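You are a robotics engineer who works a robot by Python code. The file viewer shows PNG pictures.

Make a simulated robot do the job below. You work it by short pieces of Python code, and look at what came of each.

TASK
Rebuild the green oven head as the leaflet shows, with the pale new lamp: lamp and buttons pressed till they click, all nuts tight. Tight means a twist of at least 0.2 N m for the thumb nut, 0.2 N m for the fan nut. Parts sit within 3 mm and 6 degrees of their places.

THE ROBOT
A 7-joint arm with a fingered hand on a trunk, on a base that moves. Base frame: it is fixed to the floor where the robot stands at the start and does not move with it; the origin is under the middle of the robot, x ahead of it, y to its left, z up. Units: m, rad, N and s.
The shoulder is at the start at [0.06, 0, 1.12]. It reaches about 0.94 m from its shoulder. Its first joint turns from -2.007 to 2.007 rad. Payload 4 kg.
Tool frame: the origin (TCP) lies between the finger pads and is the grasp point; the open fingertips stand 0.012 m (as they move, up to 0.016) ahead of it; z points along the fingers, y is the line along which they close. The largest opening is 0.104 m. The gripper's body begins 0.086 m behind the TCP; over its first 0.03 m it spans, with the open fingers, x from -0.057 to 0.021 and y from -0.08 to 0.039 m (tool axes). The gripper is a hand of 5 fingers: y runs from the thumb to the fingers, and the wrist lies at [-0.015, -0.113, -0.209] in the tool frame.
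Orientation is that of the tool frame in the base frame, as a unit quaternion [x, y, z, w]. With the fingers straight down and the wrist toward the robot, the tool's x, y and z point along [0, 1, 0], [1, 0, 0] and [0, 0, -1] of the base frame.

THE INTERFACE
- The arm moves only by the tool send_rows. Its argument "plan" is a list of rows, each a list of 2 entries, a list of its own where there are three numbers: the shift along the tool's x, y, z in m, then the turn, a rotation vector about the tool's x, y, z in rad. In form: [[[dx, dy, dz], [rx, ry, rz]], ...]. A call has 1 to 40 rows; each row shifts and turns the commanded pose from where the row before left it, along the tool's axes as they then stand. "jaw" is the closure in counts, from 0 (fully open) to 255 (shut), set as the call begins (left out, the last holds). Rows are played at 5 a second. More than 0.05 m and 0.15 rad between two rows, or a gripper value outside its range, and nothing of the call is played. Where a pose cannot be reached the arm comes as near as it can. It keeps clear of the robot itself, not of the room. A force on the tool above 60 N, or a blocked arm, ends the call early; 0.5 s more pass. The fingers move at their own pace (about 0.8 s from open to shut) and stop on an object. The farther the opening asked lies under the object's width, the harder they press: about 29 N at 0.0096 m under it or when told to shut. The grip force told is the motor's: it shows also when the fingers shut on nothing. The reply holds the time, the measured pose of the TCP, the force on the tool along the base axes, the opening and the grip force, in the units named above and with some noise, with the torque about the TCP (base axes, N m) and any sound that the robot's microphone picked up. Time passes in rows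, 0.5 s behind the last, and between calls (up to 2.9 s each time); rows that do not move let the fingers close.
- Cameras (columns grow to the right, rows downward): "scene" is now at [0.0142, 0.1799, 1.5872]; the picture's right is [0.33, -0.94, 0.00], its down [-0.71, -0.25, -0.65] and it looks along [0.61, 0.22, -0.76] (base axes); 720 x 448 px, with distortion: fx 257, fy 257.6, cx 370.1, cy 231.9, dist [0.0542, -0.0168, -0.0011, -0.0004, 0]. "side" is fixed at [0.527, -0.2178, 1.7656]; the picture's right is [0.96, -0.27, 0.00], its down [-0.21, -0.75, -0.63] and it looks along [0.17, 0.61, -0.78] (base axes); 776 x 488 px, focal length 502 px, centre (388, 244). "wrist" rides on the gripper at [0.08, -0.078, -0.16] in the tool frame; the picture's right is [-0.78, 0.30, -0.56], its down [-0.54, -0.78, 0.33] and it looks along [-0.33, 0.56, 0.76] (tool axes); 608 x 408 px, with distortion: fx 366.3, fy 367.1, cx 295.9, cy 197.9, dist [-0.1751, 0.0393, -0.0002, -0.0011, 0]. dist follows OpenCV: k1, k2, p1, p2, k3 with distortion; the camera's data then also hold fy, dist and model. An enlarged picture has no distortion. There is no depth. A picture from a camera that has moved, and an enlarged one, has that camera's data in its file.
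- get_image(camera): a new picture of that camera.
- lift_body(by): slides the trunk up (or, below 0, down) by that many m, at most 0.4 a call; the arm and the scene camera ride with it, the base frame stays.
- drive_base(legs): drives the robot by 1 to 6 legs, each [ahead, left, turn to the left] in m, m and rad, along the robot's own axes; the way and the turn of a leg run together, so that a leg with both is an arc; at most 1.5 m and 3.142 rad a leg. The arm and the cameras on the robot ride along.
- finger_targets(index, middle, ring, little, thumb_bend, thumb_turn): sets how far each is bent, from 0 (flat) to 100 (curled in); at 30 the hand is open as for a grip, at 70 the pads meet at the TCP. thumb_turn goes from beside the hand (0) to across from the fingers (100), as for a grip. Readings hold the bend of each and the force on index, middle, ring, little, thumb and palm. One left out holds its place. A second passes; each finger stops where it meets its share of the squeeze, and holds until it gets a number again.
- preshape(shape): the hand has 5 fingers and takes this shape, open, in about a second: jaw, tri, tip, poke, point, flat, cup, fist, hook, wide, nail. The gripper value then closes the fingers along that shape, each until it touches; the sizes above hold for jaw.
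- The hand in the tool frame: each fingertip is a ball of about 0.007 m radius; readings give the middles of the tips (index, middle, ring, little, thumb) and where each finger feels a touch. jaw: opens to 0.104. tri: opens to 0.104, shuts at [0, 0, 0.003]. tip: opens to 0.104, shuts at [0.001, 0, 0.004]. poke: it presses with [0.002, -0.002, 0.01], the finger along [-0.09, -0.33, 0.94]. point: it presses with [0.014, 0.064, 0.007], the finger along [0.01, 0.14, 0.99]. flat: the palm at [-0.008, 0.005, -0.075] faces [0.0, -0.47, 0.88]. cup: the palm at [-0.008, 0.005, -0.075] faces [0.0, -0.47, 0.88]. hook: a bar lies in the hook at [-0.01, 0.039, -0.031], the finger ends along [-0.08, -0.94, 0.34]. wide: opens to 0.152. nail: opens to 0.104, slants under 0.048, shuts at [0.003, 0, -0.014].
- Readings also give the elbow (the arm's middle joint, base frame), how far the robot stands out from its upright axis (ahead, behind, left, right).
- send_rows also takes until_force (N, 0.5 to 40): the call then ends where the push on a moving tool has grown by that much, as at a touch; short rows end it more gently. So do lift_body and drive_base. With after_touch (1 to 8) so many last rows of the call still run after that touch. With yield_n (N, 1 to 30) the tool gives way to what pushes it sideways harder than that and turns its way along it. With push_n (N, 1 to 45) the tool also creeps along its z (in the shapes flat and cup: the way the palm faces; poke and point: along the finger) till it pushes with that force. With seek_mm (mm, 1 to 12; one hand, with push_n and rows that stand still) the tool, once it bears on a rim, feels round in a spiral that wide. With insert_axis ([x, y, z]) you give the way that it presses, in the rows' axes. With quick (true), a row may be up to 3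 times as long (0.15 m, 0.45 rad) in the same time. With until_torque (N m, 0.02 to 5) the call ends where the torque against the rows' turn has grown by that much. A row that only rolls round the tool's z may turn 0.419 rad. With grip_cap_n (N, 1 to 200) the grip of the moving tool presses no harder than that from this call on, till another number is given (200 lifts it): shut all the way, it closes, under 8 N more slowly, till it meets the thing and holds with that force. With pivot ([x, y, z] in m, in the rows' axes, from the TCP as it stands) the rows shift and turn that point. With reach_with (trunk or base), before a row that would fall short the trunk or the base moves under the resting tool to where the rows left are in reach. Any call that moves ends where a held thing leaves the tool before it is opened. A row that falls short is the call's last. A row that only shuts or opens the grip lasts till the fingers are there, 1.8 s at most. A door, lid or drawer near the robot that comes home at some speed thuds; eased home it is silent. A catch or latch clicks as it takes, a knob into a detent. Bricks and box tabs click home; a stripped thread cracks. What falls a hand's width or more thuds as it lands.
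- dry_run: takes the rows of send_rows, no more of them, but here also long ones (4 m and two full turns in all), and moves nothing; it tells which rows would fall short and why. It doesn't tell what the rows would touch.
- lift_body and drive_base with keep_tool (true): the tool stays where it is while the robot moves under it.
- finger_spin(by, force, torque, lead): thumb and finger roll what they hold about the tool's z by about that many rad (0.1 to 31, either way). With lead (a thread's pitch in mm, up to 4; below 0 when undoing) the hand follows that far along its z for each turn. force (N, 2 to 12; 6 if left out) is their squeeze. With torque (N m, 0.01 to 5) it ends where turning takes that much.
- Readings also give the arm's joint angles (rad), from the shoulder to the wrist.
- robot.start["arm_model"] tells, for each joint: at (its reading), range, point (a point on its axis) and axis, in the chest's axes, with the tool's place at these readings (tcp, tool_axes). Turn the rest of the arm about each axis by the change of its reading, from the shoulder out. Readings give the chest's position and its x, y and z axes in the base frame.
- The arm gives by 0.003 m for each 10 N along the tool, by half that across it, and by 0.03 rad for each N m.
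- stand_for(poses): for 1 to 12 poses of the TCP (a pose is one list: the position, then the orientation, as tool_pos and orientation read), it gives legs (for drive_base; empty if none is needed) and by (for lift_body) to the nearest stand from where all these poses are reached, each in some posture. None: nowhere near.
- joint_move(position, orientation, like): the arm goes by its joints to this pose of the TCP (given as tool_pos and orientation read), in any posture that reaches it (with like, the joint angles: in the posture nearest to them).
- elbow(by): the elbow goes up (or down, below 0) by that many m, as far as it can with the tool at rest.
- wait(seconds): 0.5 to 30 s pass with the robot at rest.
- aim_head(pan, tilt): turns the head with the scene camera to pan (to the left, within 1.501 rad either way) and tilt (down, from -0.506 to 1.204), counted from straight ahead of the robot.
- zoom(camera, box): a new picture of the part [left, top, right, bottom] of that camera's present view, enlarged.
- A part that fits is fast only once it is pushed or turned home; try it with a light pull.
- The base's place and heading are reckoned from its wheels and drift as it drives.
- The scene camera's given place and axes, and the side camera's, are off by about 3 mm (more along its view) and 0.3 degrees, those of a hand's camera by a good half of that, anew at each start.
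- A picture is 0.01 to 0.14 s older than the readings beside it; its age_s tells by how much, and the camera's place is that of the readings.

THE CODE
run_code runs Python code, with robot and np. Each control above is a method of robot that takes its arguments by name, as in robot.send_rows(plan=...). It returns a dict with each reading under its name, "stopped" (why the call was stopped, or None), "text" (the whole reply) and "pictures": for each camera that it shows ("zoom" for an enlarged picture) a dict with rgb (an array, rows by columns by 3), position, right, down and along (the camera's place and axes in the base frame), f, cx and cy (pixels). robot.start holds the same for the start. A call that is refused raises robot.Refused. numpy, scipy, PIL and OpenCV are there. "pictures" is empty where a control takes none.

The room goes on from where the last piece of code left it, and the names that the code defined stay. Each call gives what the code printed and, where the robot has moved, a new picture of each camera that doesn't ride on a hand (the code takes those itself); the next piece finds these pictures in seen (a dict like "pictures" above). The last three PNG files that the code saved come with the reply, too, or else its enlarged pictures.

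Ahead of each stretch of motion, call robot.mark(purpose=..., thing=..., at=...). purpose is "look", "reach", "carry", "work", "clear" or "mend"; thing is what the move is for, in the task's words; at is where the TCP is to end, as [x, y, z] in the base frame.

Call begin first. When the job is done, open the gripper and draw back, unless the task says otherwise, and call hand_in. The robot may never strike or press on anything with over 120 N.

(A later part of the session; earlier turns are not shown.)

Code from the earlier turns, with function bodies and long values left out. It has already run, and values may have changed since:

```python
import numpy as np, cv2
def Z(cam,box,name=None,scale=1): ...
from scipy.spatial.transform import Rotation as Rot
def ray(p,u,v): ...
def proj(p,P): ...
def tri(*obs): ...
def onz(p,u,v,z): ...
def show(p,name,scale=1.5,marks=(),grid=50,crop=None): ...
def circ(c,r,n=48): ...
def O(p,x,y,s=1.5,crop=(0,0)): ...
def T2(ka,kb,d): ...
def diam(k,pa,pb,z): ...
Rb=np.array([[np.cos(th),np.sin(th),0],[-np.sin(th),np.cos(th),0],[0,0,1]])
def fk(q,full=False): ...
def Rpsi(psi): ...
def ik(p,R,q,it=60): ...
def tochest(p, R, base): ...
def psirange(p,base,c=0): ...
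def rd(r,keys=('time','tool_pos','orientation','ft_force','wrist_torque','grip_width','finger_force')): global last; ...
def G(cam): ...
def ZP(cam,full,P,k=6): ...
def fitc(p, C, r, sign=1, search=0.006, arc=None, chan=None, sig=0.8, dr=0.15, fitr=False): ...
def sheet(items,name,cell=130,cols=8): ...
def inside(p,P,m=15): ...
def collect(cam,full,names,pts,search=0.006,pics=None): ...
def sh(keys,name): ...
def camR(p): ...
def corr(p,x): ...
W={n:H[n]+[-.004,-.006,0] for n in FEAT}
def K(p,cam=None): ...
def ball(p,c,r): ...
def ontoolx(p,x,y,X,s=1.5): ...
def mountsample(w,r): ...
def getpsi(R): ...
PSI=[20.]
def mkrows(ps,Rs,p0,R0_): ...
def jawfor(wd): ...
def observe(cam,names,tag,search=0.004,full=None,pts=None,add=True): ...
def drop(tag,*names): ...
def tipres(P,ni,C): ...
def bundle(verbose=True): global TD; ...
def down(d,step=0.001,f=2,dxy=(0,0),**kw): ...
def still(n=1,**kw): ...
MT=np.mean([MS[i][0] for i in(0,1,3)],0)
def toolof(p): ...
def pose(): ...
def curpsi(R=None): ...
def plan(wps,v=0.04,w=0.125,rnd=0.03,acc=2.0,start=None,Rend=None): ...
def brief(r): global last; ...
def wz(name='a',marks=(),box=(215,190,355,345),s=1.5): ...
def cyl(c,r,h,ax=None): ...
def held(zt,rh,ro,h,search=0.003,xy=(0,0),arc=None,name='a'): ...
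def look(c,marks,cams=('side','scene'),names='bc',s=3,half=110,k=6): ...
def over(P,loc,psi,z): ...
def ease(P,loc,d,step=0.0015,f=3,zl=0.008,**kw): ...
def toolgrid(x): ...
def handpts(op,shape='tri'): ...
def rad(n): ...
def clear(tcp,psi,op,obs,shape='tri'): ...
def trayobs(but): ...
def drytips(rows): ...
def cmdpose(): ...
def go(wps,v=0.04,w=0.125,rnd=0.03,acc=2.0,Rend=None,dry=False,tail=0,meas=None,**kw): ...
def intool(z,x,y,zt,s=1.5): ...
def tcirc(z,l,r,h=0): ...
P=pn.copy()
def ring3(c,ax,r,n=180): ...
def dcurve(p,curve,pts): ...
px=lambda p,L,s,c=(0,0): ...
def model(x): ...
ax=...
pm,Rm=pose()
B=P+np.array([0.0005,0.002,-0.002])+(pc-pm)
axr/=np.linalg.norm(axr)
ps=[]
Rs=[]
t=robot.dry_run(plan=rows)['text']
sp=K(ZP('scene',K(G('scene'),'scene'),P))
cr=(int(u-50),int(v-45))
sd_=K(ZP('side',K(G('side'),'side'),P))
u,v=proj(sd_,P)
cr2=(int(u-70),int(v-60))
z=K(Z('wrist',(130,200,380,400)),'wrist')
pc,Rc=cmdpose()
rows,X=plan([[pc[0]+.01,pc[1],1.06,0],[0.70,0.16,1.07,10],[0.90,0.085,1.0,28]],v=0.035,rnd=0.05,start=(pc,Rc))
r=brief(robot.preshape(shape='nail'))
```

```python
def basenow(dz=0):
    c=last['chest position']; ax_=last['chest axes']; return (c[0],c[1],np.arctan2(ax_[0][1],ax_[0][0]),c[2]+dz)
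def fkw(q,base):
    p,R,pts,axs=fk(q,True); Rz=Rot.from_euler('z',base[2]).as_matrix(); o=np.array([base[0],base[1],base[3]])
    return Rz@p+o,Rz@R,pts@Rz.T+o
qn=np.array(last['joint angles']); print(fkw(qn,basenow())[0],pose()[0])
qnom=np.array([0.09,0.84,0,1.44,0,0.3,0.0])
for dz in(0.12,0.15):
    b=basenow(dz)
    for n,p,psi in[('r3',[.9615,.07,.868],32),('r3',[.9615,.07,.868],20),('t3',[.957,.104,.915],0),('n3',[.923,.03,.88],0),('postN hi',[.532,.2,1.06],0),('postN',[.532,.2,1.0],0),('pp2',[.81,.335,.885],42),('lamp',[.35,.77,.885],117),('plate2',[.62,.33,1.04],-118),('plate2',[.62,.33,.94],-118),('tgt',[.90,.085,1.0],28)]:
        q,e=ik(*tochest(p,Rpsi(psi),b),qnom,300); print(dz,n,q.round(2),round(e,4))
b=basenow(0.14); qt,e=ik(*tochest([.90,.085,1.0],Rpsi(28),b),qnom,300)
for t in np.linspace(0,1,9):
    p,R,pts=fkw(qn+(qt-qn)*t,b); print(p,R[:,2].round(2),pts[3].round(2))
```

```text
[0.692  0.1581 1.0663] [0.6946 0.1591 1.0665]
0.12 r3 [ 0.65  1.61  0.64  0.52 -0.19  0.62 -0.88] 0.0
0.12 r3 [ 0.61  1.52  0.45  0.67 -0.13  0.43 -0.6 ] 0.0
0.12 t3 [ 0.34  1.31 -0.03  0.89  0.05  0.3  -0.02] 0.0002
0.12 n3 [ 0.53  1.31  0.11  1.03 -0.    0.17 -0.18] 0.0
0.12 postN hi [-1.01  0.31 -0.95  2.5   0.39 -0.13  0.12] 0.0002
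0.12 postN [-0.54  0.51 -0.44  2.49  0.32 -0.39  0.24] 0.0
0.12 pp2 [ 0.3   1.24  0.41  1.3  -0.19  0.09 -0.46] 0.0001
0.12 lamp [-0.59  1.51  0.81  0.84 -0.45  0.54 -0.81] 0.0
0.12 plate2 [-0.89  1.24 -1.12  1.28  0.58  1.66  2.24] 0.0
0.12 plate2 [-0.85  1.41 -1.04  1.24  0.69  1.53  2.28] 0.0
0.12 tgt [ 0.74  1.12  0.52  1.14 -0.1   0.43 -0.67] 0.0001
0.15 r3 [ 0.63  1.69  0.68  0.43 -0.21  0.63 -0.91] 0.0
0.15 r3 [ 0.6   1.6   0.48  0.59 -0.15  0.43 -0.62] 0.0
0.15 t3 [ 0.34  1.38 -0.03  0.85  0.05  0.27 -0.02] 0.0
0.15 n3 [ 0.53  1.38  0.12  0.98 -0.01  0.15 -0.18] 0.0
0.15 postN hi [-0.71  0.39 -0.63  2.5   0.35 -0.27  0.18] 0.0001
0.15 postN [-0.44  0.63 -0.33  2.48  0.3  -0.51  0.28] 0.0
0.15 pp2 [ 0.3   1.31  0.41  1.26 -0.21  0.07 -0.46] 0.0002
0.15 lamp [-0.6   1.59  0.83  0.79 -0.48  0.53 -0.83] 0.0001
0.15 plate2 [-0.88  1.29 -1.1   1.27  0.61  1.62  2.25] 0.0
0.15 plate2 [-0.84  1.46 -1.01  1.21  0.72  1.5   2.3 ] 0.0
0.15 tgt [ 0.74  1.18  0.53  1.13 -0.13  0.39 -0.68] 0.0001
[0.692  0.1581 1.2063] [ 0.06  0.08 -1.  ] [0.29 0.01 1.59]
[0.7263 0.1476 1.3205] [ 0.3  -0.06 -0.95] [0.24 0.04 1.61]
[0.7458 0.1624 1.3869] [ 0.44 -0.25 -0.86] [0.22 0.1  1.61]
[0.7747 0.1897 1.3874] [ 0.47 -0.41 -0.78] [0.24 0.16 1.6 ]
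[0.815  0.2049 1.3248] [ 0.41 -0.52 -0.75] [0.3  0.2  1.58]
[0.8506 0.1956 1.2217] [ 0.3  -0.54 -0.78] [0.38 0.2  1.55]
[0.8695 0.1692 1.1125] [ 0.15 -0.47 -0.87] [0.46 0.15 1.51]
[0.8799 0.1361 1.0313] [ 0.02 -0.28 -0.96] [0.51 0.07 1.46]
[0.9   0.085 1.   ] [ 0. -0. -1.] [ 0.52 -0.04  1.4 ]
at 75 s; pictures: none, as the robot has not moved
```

```python
def go(wps,v=0.04,w=0.125,rnd=0.03,acc=2.0,Rend=None,dry=False,tail=0,meas=None,**kw):
    pc,Rc=cmdpose(); pm,Rm=pose()
    if meas is None: meas=np.linalg.norm(np.array(wps[-1][:3])-pm)<0.05
    a0=curpsi(Rc); off=a0-getpsi(Rc)
    wp=[list(x[:3])+[(x[3] if len(x)>3 else a0)-off] for x in wps]
    rows,X=plan(wp,v,w,rnd,acc,start=(pm if meas else pc,Rc),Rend=Rend); X[:,3]+=off
    rows=rows+[[[0,0,0],[0,0,0]]]*tail
    t=robot.dry_run(plan=rows[:40])['text']
    if dry: print(len(rows),t); return t
    if not t.startswith('every row is in reach') or len(rows)>40: raise RuntimeError(f'{len(rows)} rows: '+t)
    r=robot.send_rows(plan=rows,**kw); PSI[0]=X[-1,3] if not r['stopped'] else (X[-1,3]+a0)/2
    brief(r); print('   q',r['joint angles'])
    return r
def quat(psi): return Rot.from_matrix(Rpsi(psi)).as_quat().round(6).tolist()
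b=basenow(); tg=[0.93,0.075,0.99]; qt,e=ik(*tochest(tg,Rpsi(28),b),qnom,300); print(qt,e)
for t in np.linspace(0,1,9):
    p,R,pts=fkw(qn+(qt-qn)*t,b); print(p,(Rb@p)[0].round(3),R[:,2].round(2),(Rb@(p+R@MT)).round(3))
robot.mark(purpose='mend',thing='red spacer',at=tg)
r=robot.joint_move(position=tg,orientation=quat(28),like=qt.round(3).tolist()); PSI[0]=28; brief(r); print(r['joint angles'],r['chest position'])
```

```text
[ 0.6887  1.0153  0.4715  0.9405 -0.0238  0.7029 -0.6537] 0.000107596075594284
[0.692  0.1581 1.0663] 0.702 [ 0.06  0.08 -1.  ] [ 0.629 -0.017  1.226]
[0.7283 0.1435 1.1838] 0.731 [ 0.28 -0.05 -0.96] [ 0.633 -0.014  1.308]
[0.7462 0.1543 1.2616] 0.752 [ 0.41 -0.22 -0.88] [0.644 0.011 1.352]
[0.7703 0.1823 1.2816] 0.784 [ 0.44 -0.37 -0.82] [0.676 0.04  1.35 ]
[0.8081 0.2048 1.2442] 0.827 [ 0.39 -0.48 -0.79] [0.722 0.05  1.31 ]
[0.8493 0.2057 1.1675] 0.866 [ 0.29 -0.51 -0.81] [0.767 0.032 1.251]
[0.8822 0.1837 1.0808] 0.889 [ 0.15 -0.44 -0.88] [ 0.8   -0.015  1.194]
[0.9067 0.1428 1.0147] 0.897 [ 0.03 -0.27 -0.96] [ 0.816 -0.089  1.159]
[0.9299 0.075  0.99  ] 0.894 [ 0. -0. -1.] [ 0.807 -0.196  1.151]
t=81.0 p=[0.9299 0.075  0.9884] psi=28.0 tilt=[ 0.002 -0.001] F=[-0.1, 0.5, -0.4] T=[0.01, 0.01, -0.02] w=0.0979 gf=0.1 ff=[0.0, 0.0, 0.1, 0.0, 0.0, 0.0]
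[0.682, 1.004, 0.449, 0.953, 0.01, 0.7, -0.674] [0.1688, 0.0631, 1.1202]
at 81 s; pictures: scene, side
```

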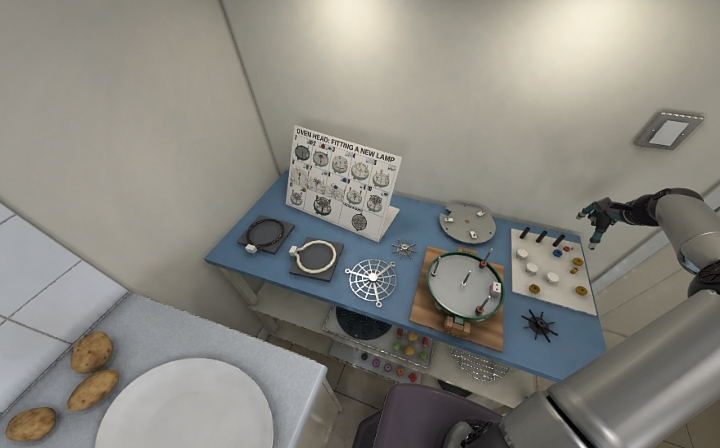

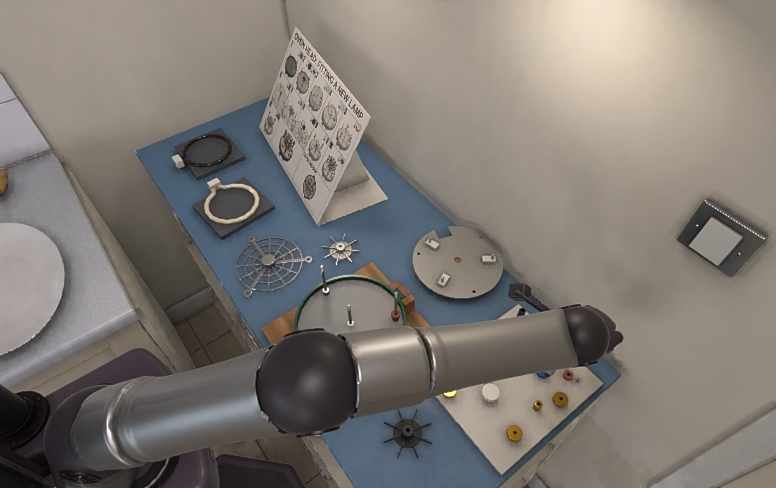

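```python
robot.mark(purpose='reach',thing='red spacer',at=[0.961,0.07,0.868])
g=over(W['r3'],(0.003,0),28,0.935)
r=go([[g[0]-.005,g[1],0.96,28],g],v=0.025,jaw=jawfor(0.028)); print(r['fingertips'],r['bend'])
tp,Rt=pose(); print(tp)
c=wz('c',[circ(W['r3'],.009)],box=(190,120,400,350),s=1.8)
a=K(ZP('side',K(G('side'),'side'),tp+[0,0,.0]),'side'); tb=lambda p:[ball(p,tp+Rt@np.array(t),.0065) for t in last['fingertips']]; show(a,'a',1.4,marks=tb(a))
b=K(ZP('scene',K(G('scene'),'scene'),tp+[0,0,.0]),'scene'); show(b,'b',1.6,marks=tb(b))
```

```text
t=83.7 p=[0.9634 0.0672 0.935 ] psi=28.0 tilt=[ 0.002 -0.001] F=[-0.1, 0.1, 0.5] T=[0.0, 0.01, -0.01] w=0.0288 gf=0.1 ff=[0.0, 0.0, 0.1, 0.0, 0.0, 0.0]
   q [0.644, 1.187, 0.438, 0.756, 0.0, 0.716, -0.712]
[[0.0017, 0.0203, -0.0146], [-0.0088, -0.0035, -0.047], [-0.0247, -0.0084, -0.0548], [-0.0361, -0.0067, -0.062], [0.0023, -0.0228, -0.0145]] [71.0, 93.0, 95.0, 97.0, 50.0, 100.0]
[0.9642 0.067  0.9356]
at 84 s; pictures: scene, side, c.png, a.png, b.png
```

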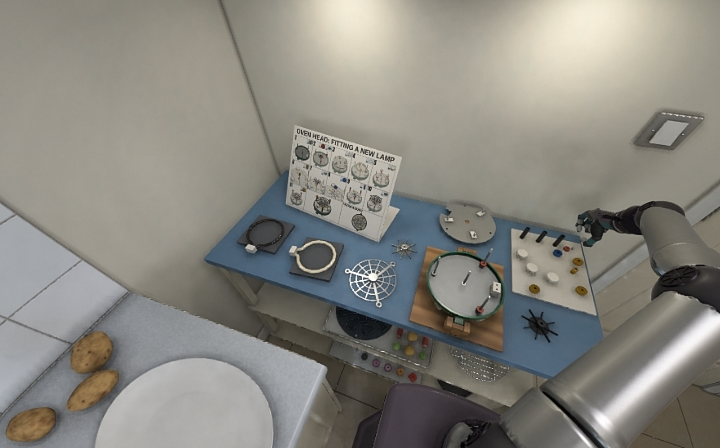

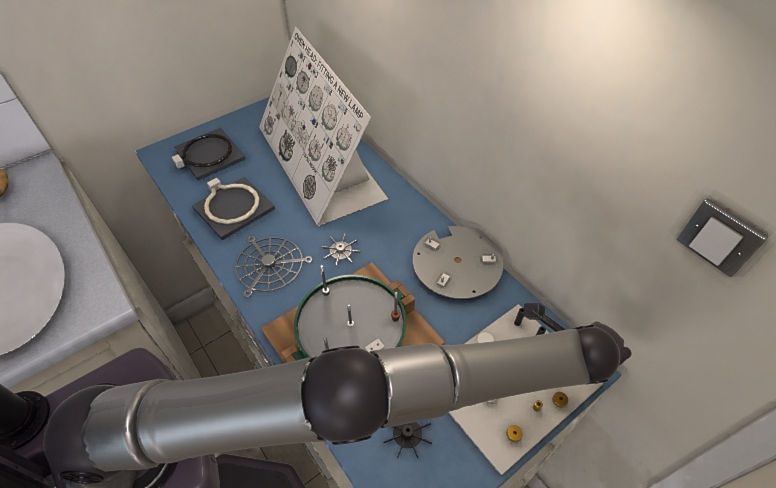

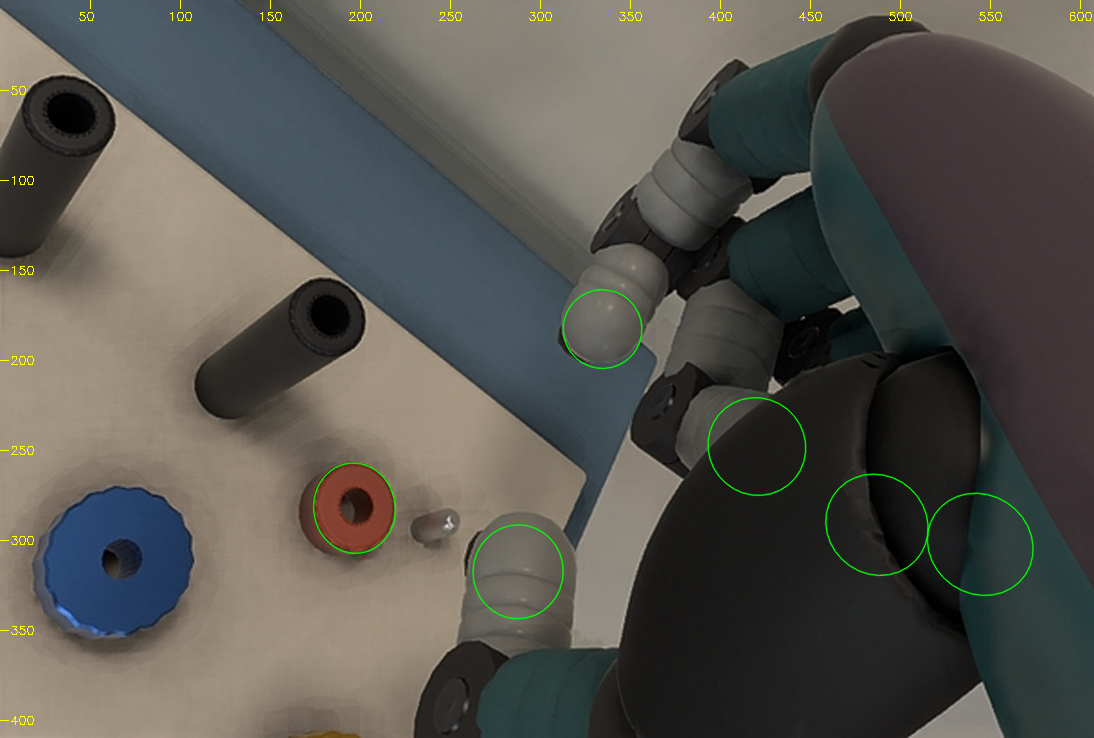

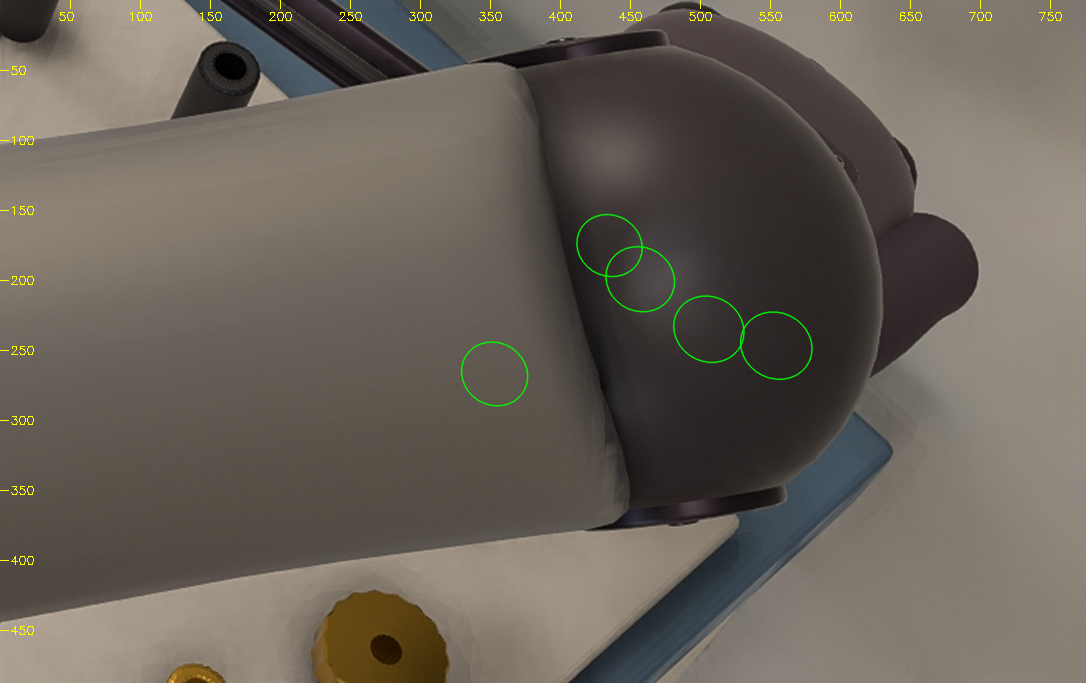

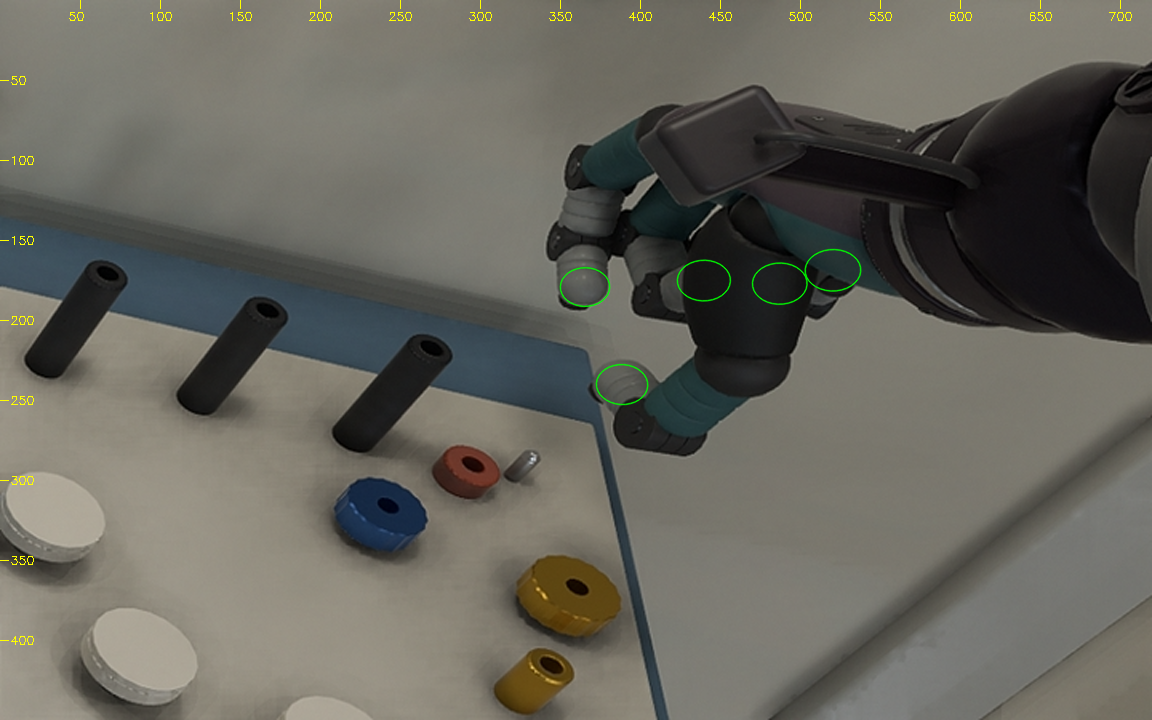

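```python
for n,(pw,ps) in dict(tIP=((452,706),(632,428)),iDIP=((617,217),(555,243)),iPIP=((703,105),(574,170)),mDIP=((662,400),(647,295)),mPIP=((703,262),(630,228)),tnail=((470,538),(591,386))).items():
    X,e=tri(O(c,*pw,1.8),O(b,*ps,1.6)); print(n,Rt.T@(X-tp),np.round(e,4))
o=observe('wrist',['r3','blue','t2','t3'],'w5',0.002)
```

```text
tIP [ 0.0064 -0.0439 -0.0167] [0. 0.]
iDIP [ 0.0047  0.0421 -0.0131] [0.0008 0.0008]
iPIP [ 0.0101  0.0507 -0.0388] [0.0003 0.0003]
mDIP [-0.0052  0.0063 -0.0281] [0.0006 0.0006]
mPIP [ 0.0057  0.0187 -0.045 ] [0.0004 0.0004]
tnail [ 0.0082 -0.0201 -0.009 ] [0.0005 0.0005]
r3 [0.53 0.04] 3.61 3.0 | blue [0.39 0.14] 3.36 3.0 | t2 [0.45 0.47] 3.59 3.2 | t3 [0.56 0.23] 3.59 3.0 |
at 84 s; pictures: obs_wrist.png
```

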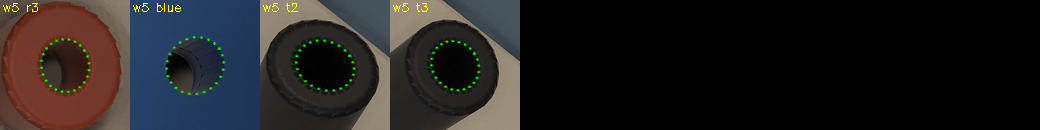

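```python
R3=o['r3'][1]
g=over(R3,(0.002,-0.001),14,0.882)
r=go([[g[0],g[1],0.905,14],g],v=0.02,w=0.08,rnd=0.02,meas=True)
tp,Rt=pose(); print(tp,Rt.T@(R3-tp))
c=wz('c',[circ(R3,.009)],box=(170,160,380,390),s=1.8)
```

```text
t=85.3 p=[0.9618 0.0679 0.882 ] psi=14.1 tilt=[ 0.003 -0.002] F=[-0.3, 0.0, -0.6] T=[-0.03, -0.03, -0.03] w=0.0288 gf=0.1 ff=[0.0, 0.1, 0.0, 0.0, 0.0, 0.0]
   q [0.562, 1.189, 0.272, 0.88, -0.009, 0.485, -0.421]
[0.9625 0.0675 0.8832] [0.0024 0.0001 0.0048]
at 85 s; pictures: scene, side, c.png
```

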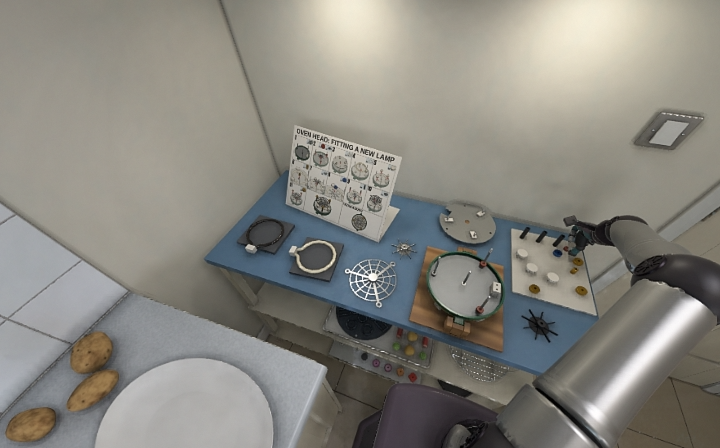

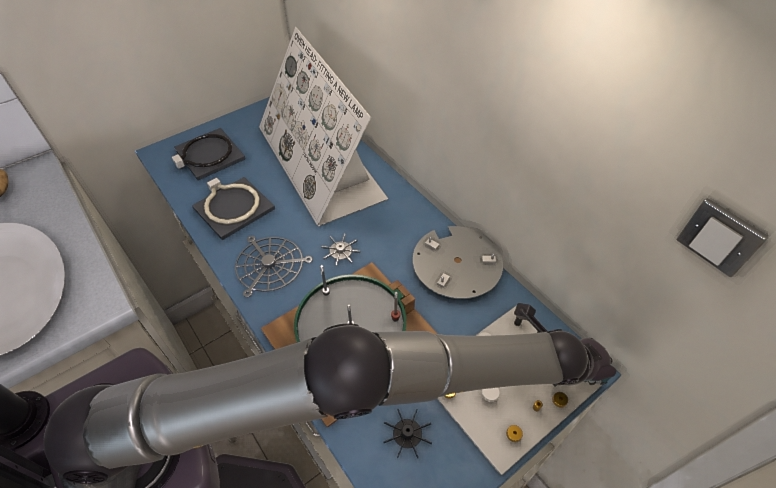

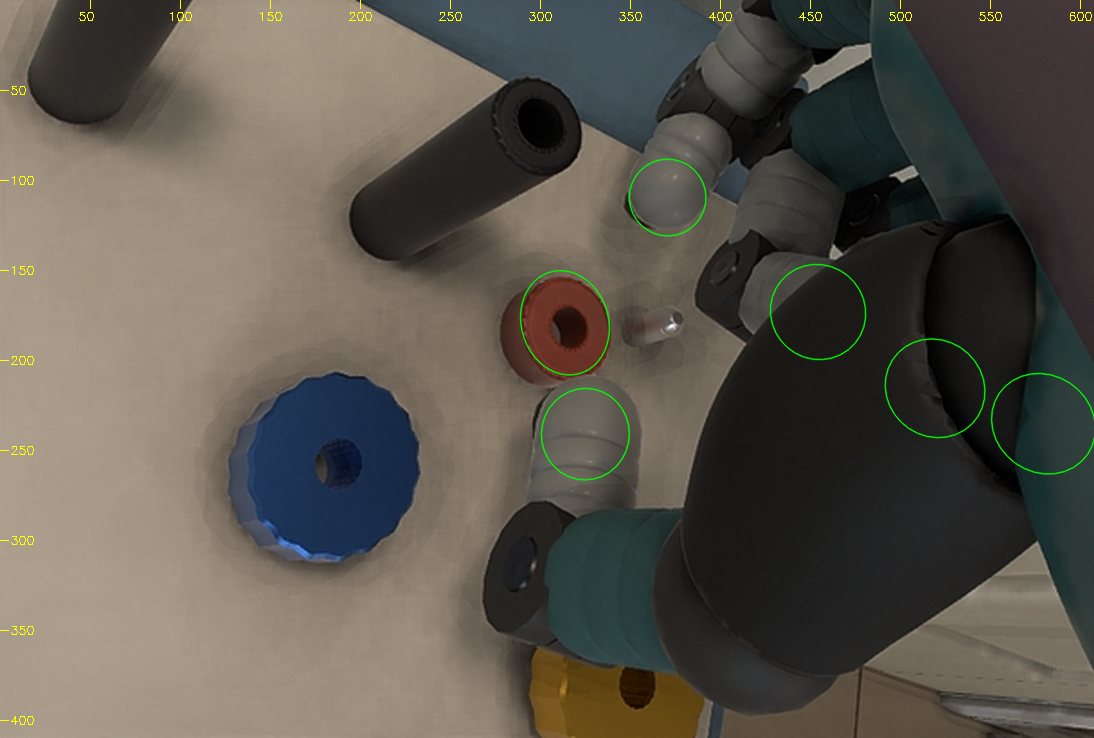

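```python
def vrows(segs,dxy=(0,0)):
    pc,Rc=cmdpose(); rows=[]
    for d,step in segs:
        n=max(1,int(np.ceil(abs(d)/step-1e-6))); rows+=[np.array([0,0,-d/n])]*n
    rows=[r_.copy() for r_ in rows]; k=min(2,len(rows))
    for i in range(k): rows[i][:2]+=np.array(dxy)/k
    return [[(Rc.T@r_).round(6).tolist(),[0,0,0]] for r_ in rows]
def vgo(segs,dxy=(0,0),**kw): return brief(robot.send_rows(plan=vrows(segs,dxy),**kw))
r=vgo([(0.016,0.004),(0.010,0.001)],dxy=(0.0003,0),until_force=2.5)
tp,Rt=pose(); print(tp,Rt.T@(R3-tp),r['fingertips'])
c=wz('c',[circ(R3,.009)],box=(220,170,370,330),s=1.6)
```

```text
t=88.2 p=[0.9622 0.0679 0.862 ] psi=14.1 tilt=[ 0.002 -0.004] F=[1.7, 0.3, 1.9] T=[0.04, -0.04, -0.01] w=0.0281 gf=0.0 ff=[1.8, 0.0, 0.0, 0.0, 0.0, 0.0]
   ! ['touch: [[0.0057, 0.0168, -0.0073], -, -, -, -]', "stopped in row 12: the force on the tool changed by as much as was asked; the commanded pose now lies on the row's line, as far along as the tool got"]
[0.9638 0.0683 0.8613] [ 0.0019 -0.0015 -0.0171] [[0.0017, 0.0203, -0.0146], [-0.0088, -0.0035, -0.047], [-0.0247, -0.0084, -0.0548], [-0.0374, -0.0085, -0.0624], [0.0017, -0.0223, -0.0148]]
at 88 s; pictures: scene, side, c.png
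```

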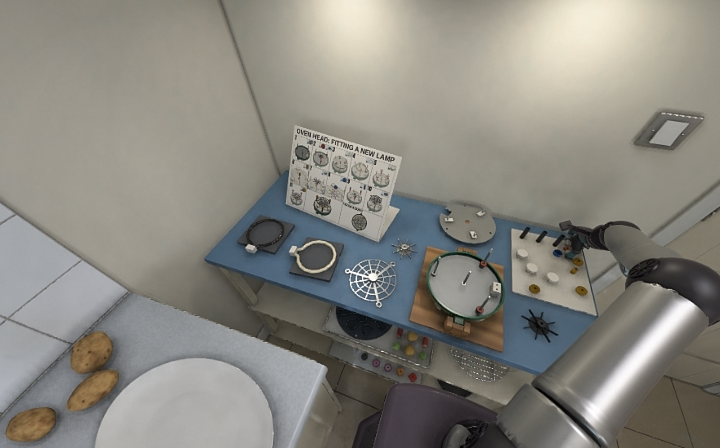

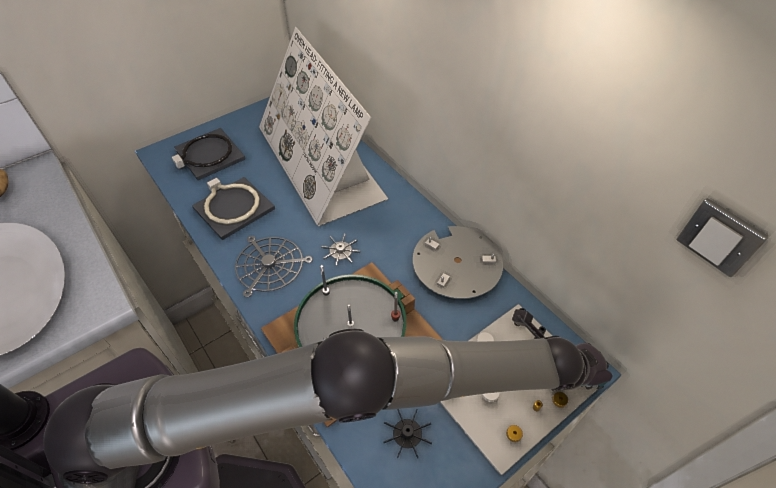

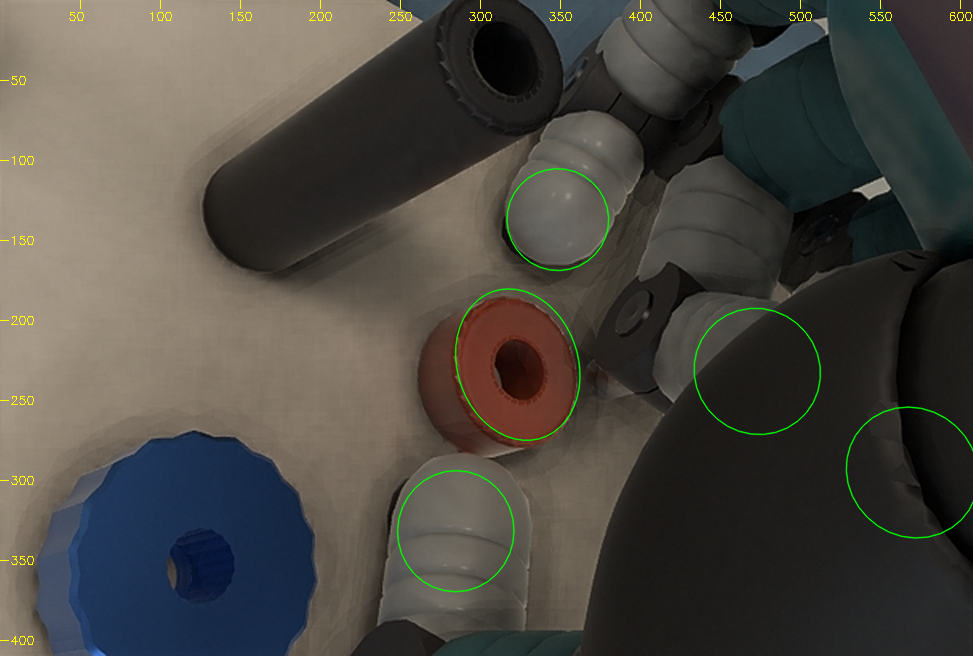

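```python
r=still(1,jaw=255,grip_cap_n=5,push_n=3); print(r['fingertips'])
c=wz('b',[circ(R3,.009)],box=(220,170,370,330),s=1.6)
robot.mark(purpose='carry',thing='red spacer',at=[0.556,0.352,0.95])
r=vgo([(-0.024,0.008)]); print(r['fingertips'])
c=wz('c',[],box=(240,190,342,300),s=1.6)
```

```text
t=90.1 p=[0.962  0.0674 0.8616] psi=14.0 tilt=[ 0.001 -0.006] F=[0.7, -0.6, 4.8] T=[0.05, -0.05, 0.0] w=0.012 gf=5.2 ff=[7.4, 0.0, 0.0, 0.0, 4.9, 0.1]
   ! ['touch: [[0.0057, 0.0101, -0.0108], -, -, -, [0.003, -0.0089, -0.014]]']
[[0.0044, 0.0119, -0.0146], [-0.0078, -0.0031, -0.0562], [-0.0255, -0.0072, -0.0633], [-0.0358, -0.0068, -0.0684], [0.003, -0.0147, -0.0147]]
t=91.2 p=[0.9612 0.0695 0.8836] psi=14.1 tilt=[ 0.001 -0.006] F=[-0.7, -0.1, 0.0] T=[-0.05, 0.03, 0.02] w=0.0117 gf=5.3 ff=[4.1, 0.1, 0.0, 0.0, 4.2, 0.0]
   ! ['touch: [[0.004, 0.0078, -0.0145], -, -, -, [0.003, -0.0093, -0.0148]]']
[[0.0038, 0.0116, -0.0136], [-0.0081, -0.0026, -0.0567], [-0.0251, -0.0052, -0.0639], [-0.0364, -0.007, -0.0692], [0.003, -0.0147, -0.0147]]
at 91 s; pictures: scene, side, b.png, c.png
```

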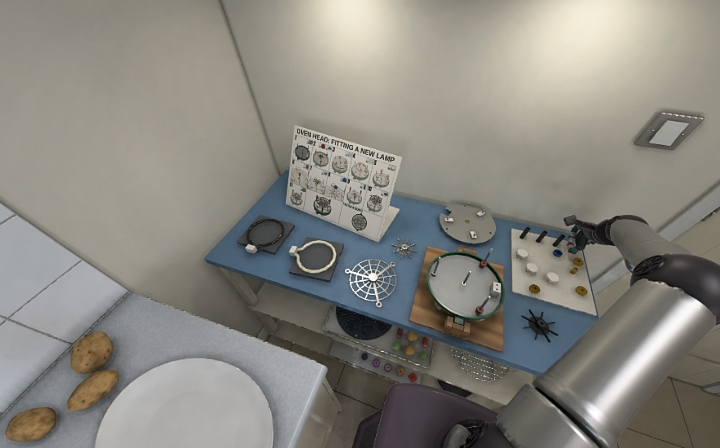

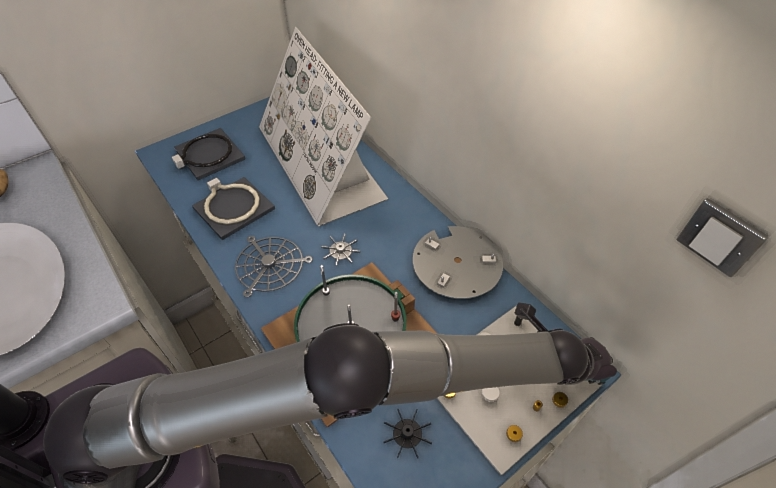

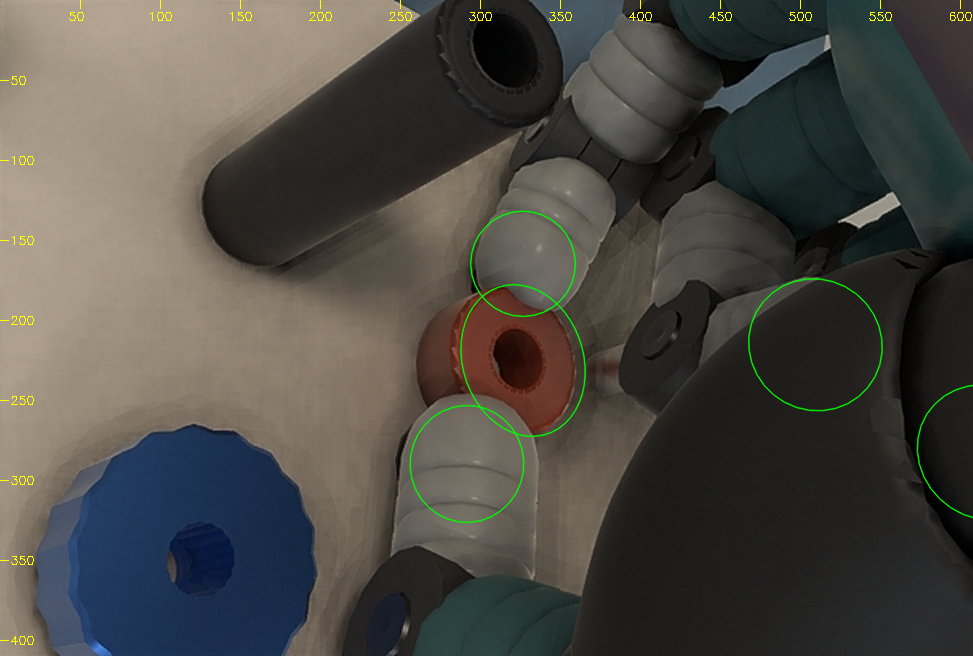

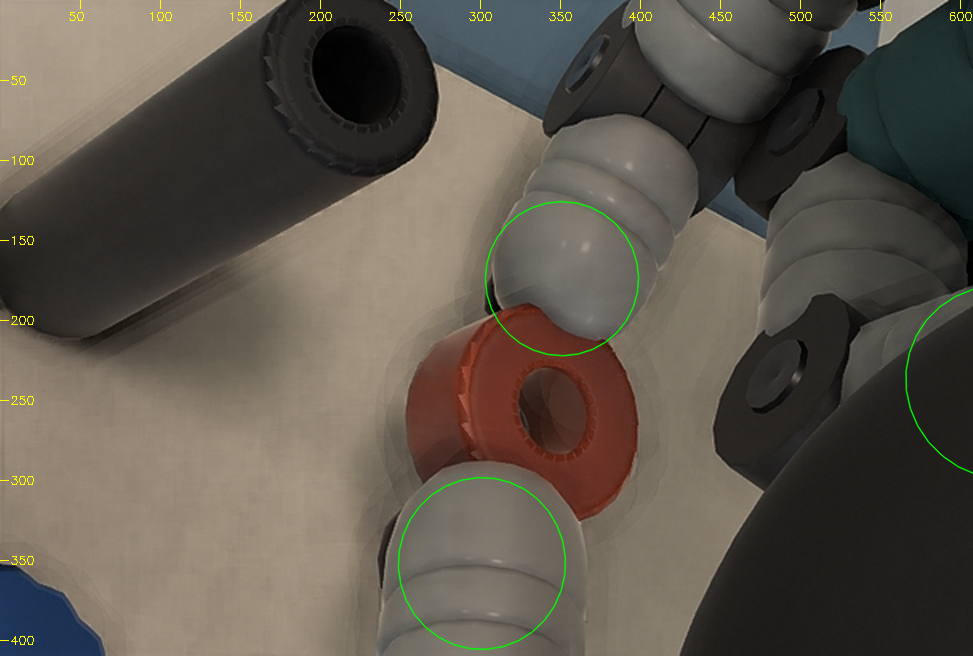

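```python
l=intool(c,888/1.6*1.6*0+555,412,-0.0165,1.6); print(l); loc=l[:2].copy()
tp,_=pose(); P=W['postL']+[-.0002,-.0002,0]
h=over(P,loc,15,P[2]+0.012)
r=go([[tp[0]-.002,tp[1],0.975,14],[0.76,0.2,1.05,14],[h[0],h[1],1.05,15],h],rnd=0.05)
print(r['fingertips'])
z=wz('a',[circ(P,.002)],box=(225,200,335,300),s=1.6)
tp,Rt=pose(); cc=tp+Rt@l
pp=look(cc,cyl(cc,.0087,.008)+[circ(P,.002)],s=4,half=80)
```

```text
[ 0.002  -0.0011 -0.0165]
t=95.8 p=[0.5585 0.3506 1.019 ] psi=15.1 tilt=[ 0.002 -0.001] F=[0.7, 0.7, 0.1] T=[0.03, 0.02, 0.0] w=0.0117 gf=4.6 ff=[4.2, 0.0, 0.0, 0.0, 4.1, 0.0]
   ! ['touch: [[0.0037, 0.0082, -0.0136], -, -, -, [0.0029, -0.0086, -0.0148]]']
   q [-0.567, 0.175, -0.171, 2.142, -0.838, 0.358, 1.229]
[[0.0038, 0.0116, -0.0136], [-0.0081, -0.0026, -0.0567], [-0.0251, -0.0052, -0.0639], [-0.0364, -0.007, -0.0692], [0.003, -0.0147, -0.0147]]
at 96 s; pictures: scene, side, a.png, b.png, c.png
```

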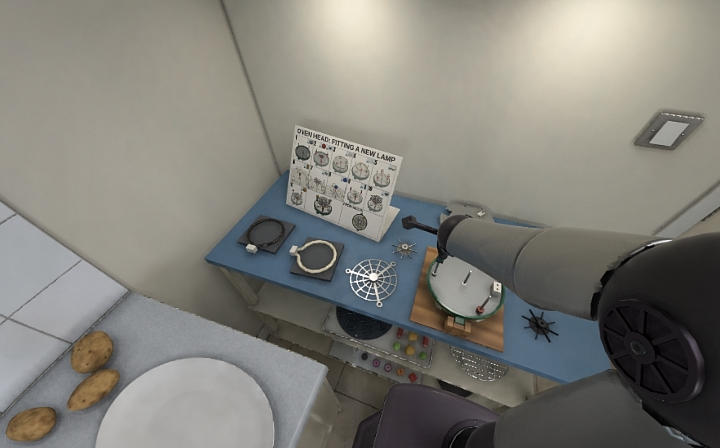

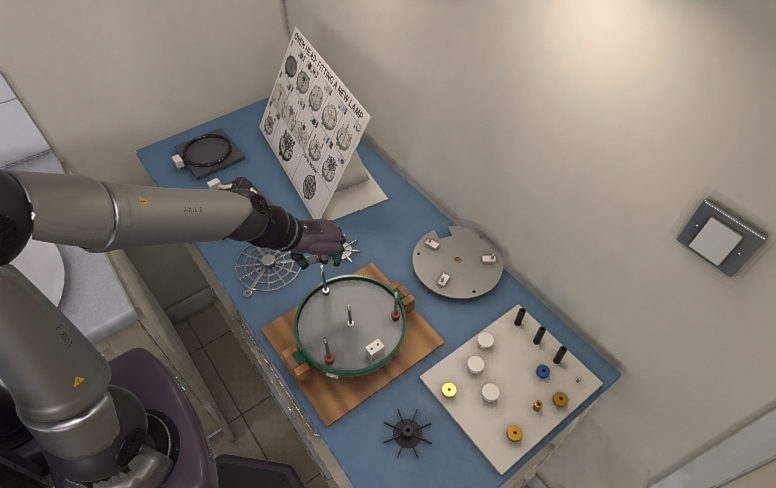

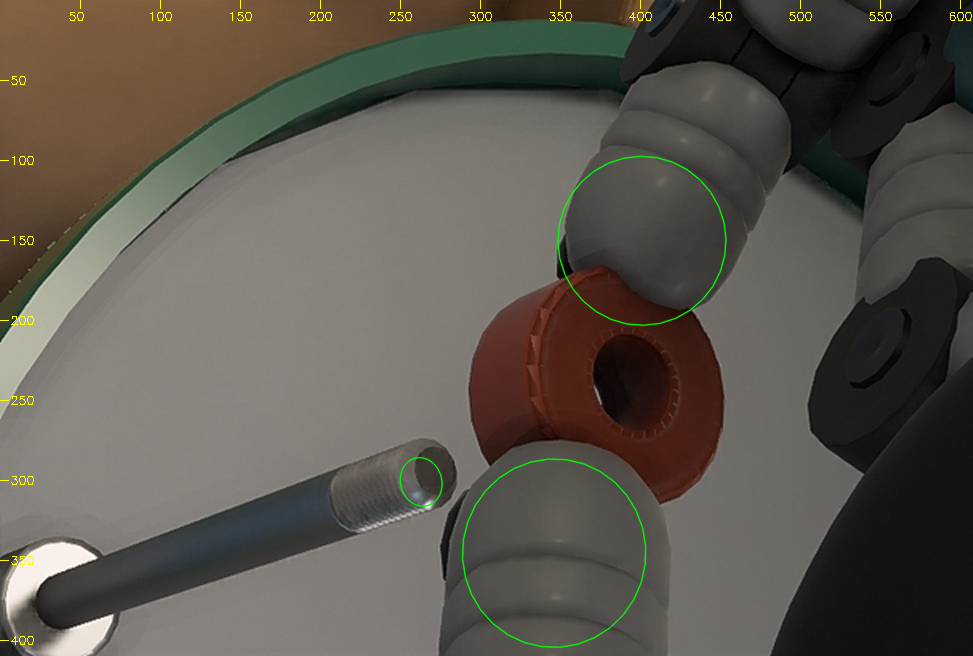

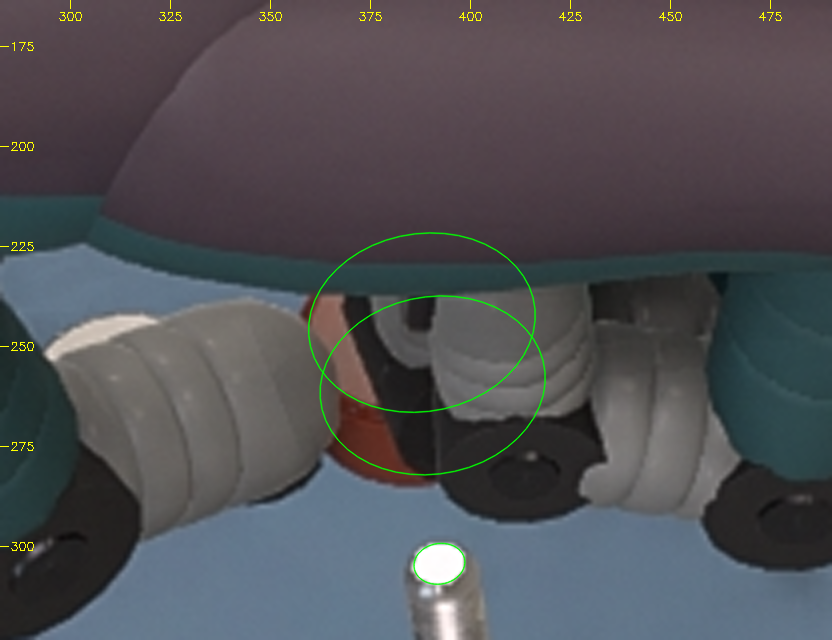

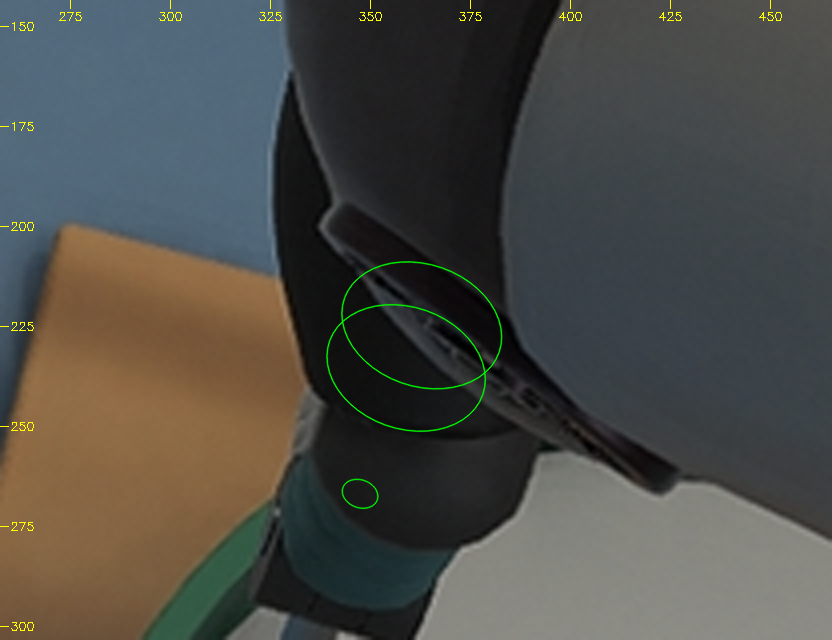

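```python
l=intool(z,635,383,-0.0165,1.6); loc=l[:2].copy(); P=onz(*O(z,433,470,1.6),P[2]); print(l,P,P-W['postL'])
def ease(P,loc,segs,zl=0.0,f=3,**kw):
    tp,Rt=pose(); err=P[:2]-(tp+Rt@np.r_[loc[:2],zl])[:2]; print('err',np.round(err*1000,2),'z',tp[2].round(4))
    return vgo(segs,dxy=err,until_force=f,**kw)
r=ease(P,loc,[(0.016,0.004),(0.014,0.0015)],zl=-0.008)
z=wz('a',[circ(P,.002)],box=(225,200,335,300),s=1.6); print(pose()[0])
```

```text
[ 0.002  -0.0008 -0.0165] [0.5574 0.351  1.0062] [ 0.0013 -0.0005  0.    ]
err [-0.61 -0.96] z 1.0197
t=99.0 p=[0.5577 0.3485 0.9872] psi=15.1 tilt=[0.003 0.   ] F=[-0.3, 0.0, -0.1] T=[0.01, 0.03, -0.01] w=0.0117 gf=4.8 ff=[4.1, 0.0, 0.0, 0.1, 4.1, 0.0]
   ! ['touch: [[0.0041, 0.0078, -0.0126], -, -, -, [0.0029, -0.0092, -0.0154]]']
[0.5578 0.349  0.9882]
at 99 s; pictures: scene, side, a.png
```

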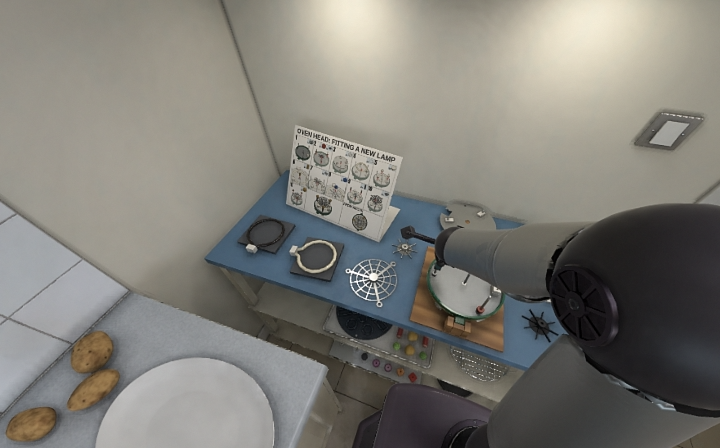

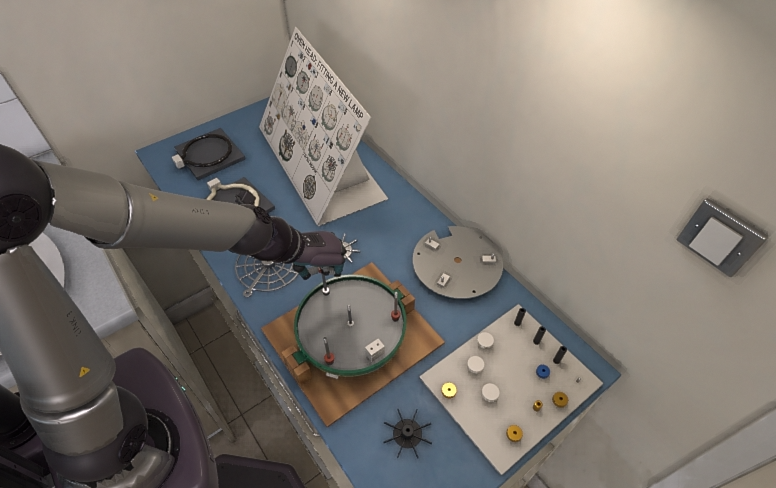

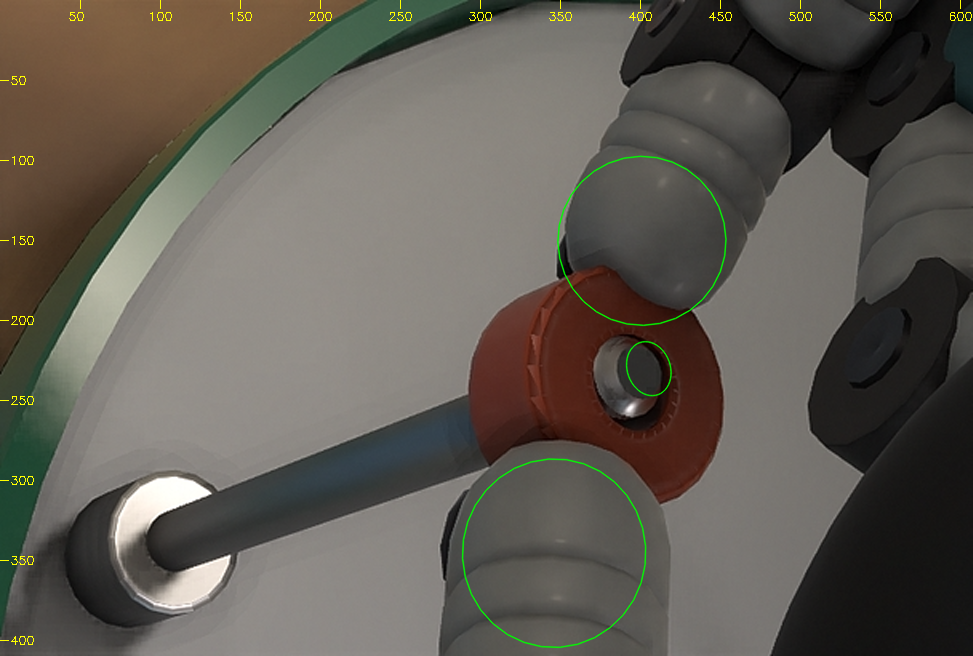

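```python
r=vgo([(0.045,0.004)],until_force=2.5)
z=wz('a',[circ(P,.002)],box=(240,170,390,300),s=1.6); print(pose()[0],r['fingertips'])
```

```text
t=102.0 p=[0.5579 0.3486 0.9422] psi=15.1 tilt=[ 0.002 -0.001] F=[-0.3, 2.0, 0.6] T=[-0.01, 0.04, -0.03] w=0.0109 gf=5.2 ff=[5.2, 0.0, 0.0, 0.0, 5.0, 0.0]
   ! ['touch: [[0.003, 0.0072, -0.0134], -, -, -, [0.003, -0.0101, -0.0131]]']
[0.5579 0.3481 0.9443] [[0.0028, 0.0122, -0.0128], [-0.0081, -0.0026, -0.0567], [-0.0251, -0.0052, -0.0639], [-0.037, -0.0059, -0.0694], [0.003, -0.0147, -0.0147]]
at 102 s; pictures: scene, side, a.png
```

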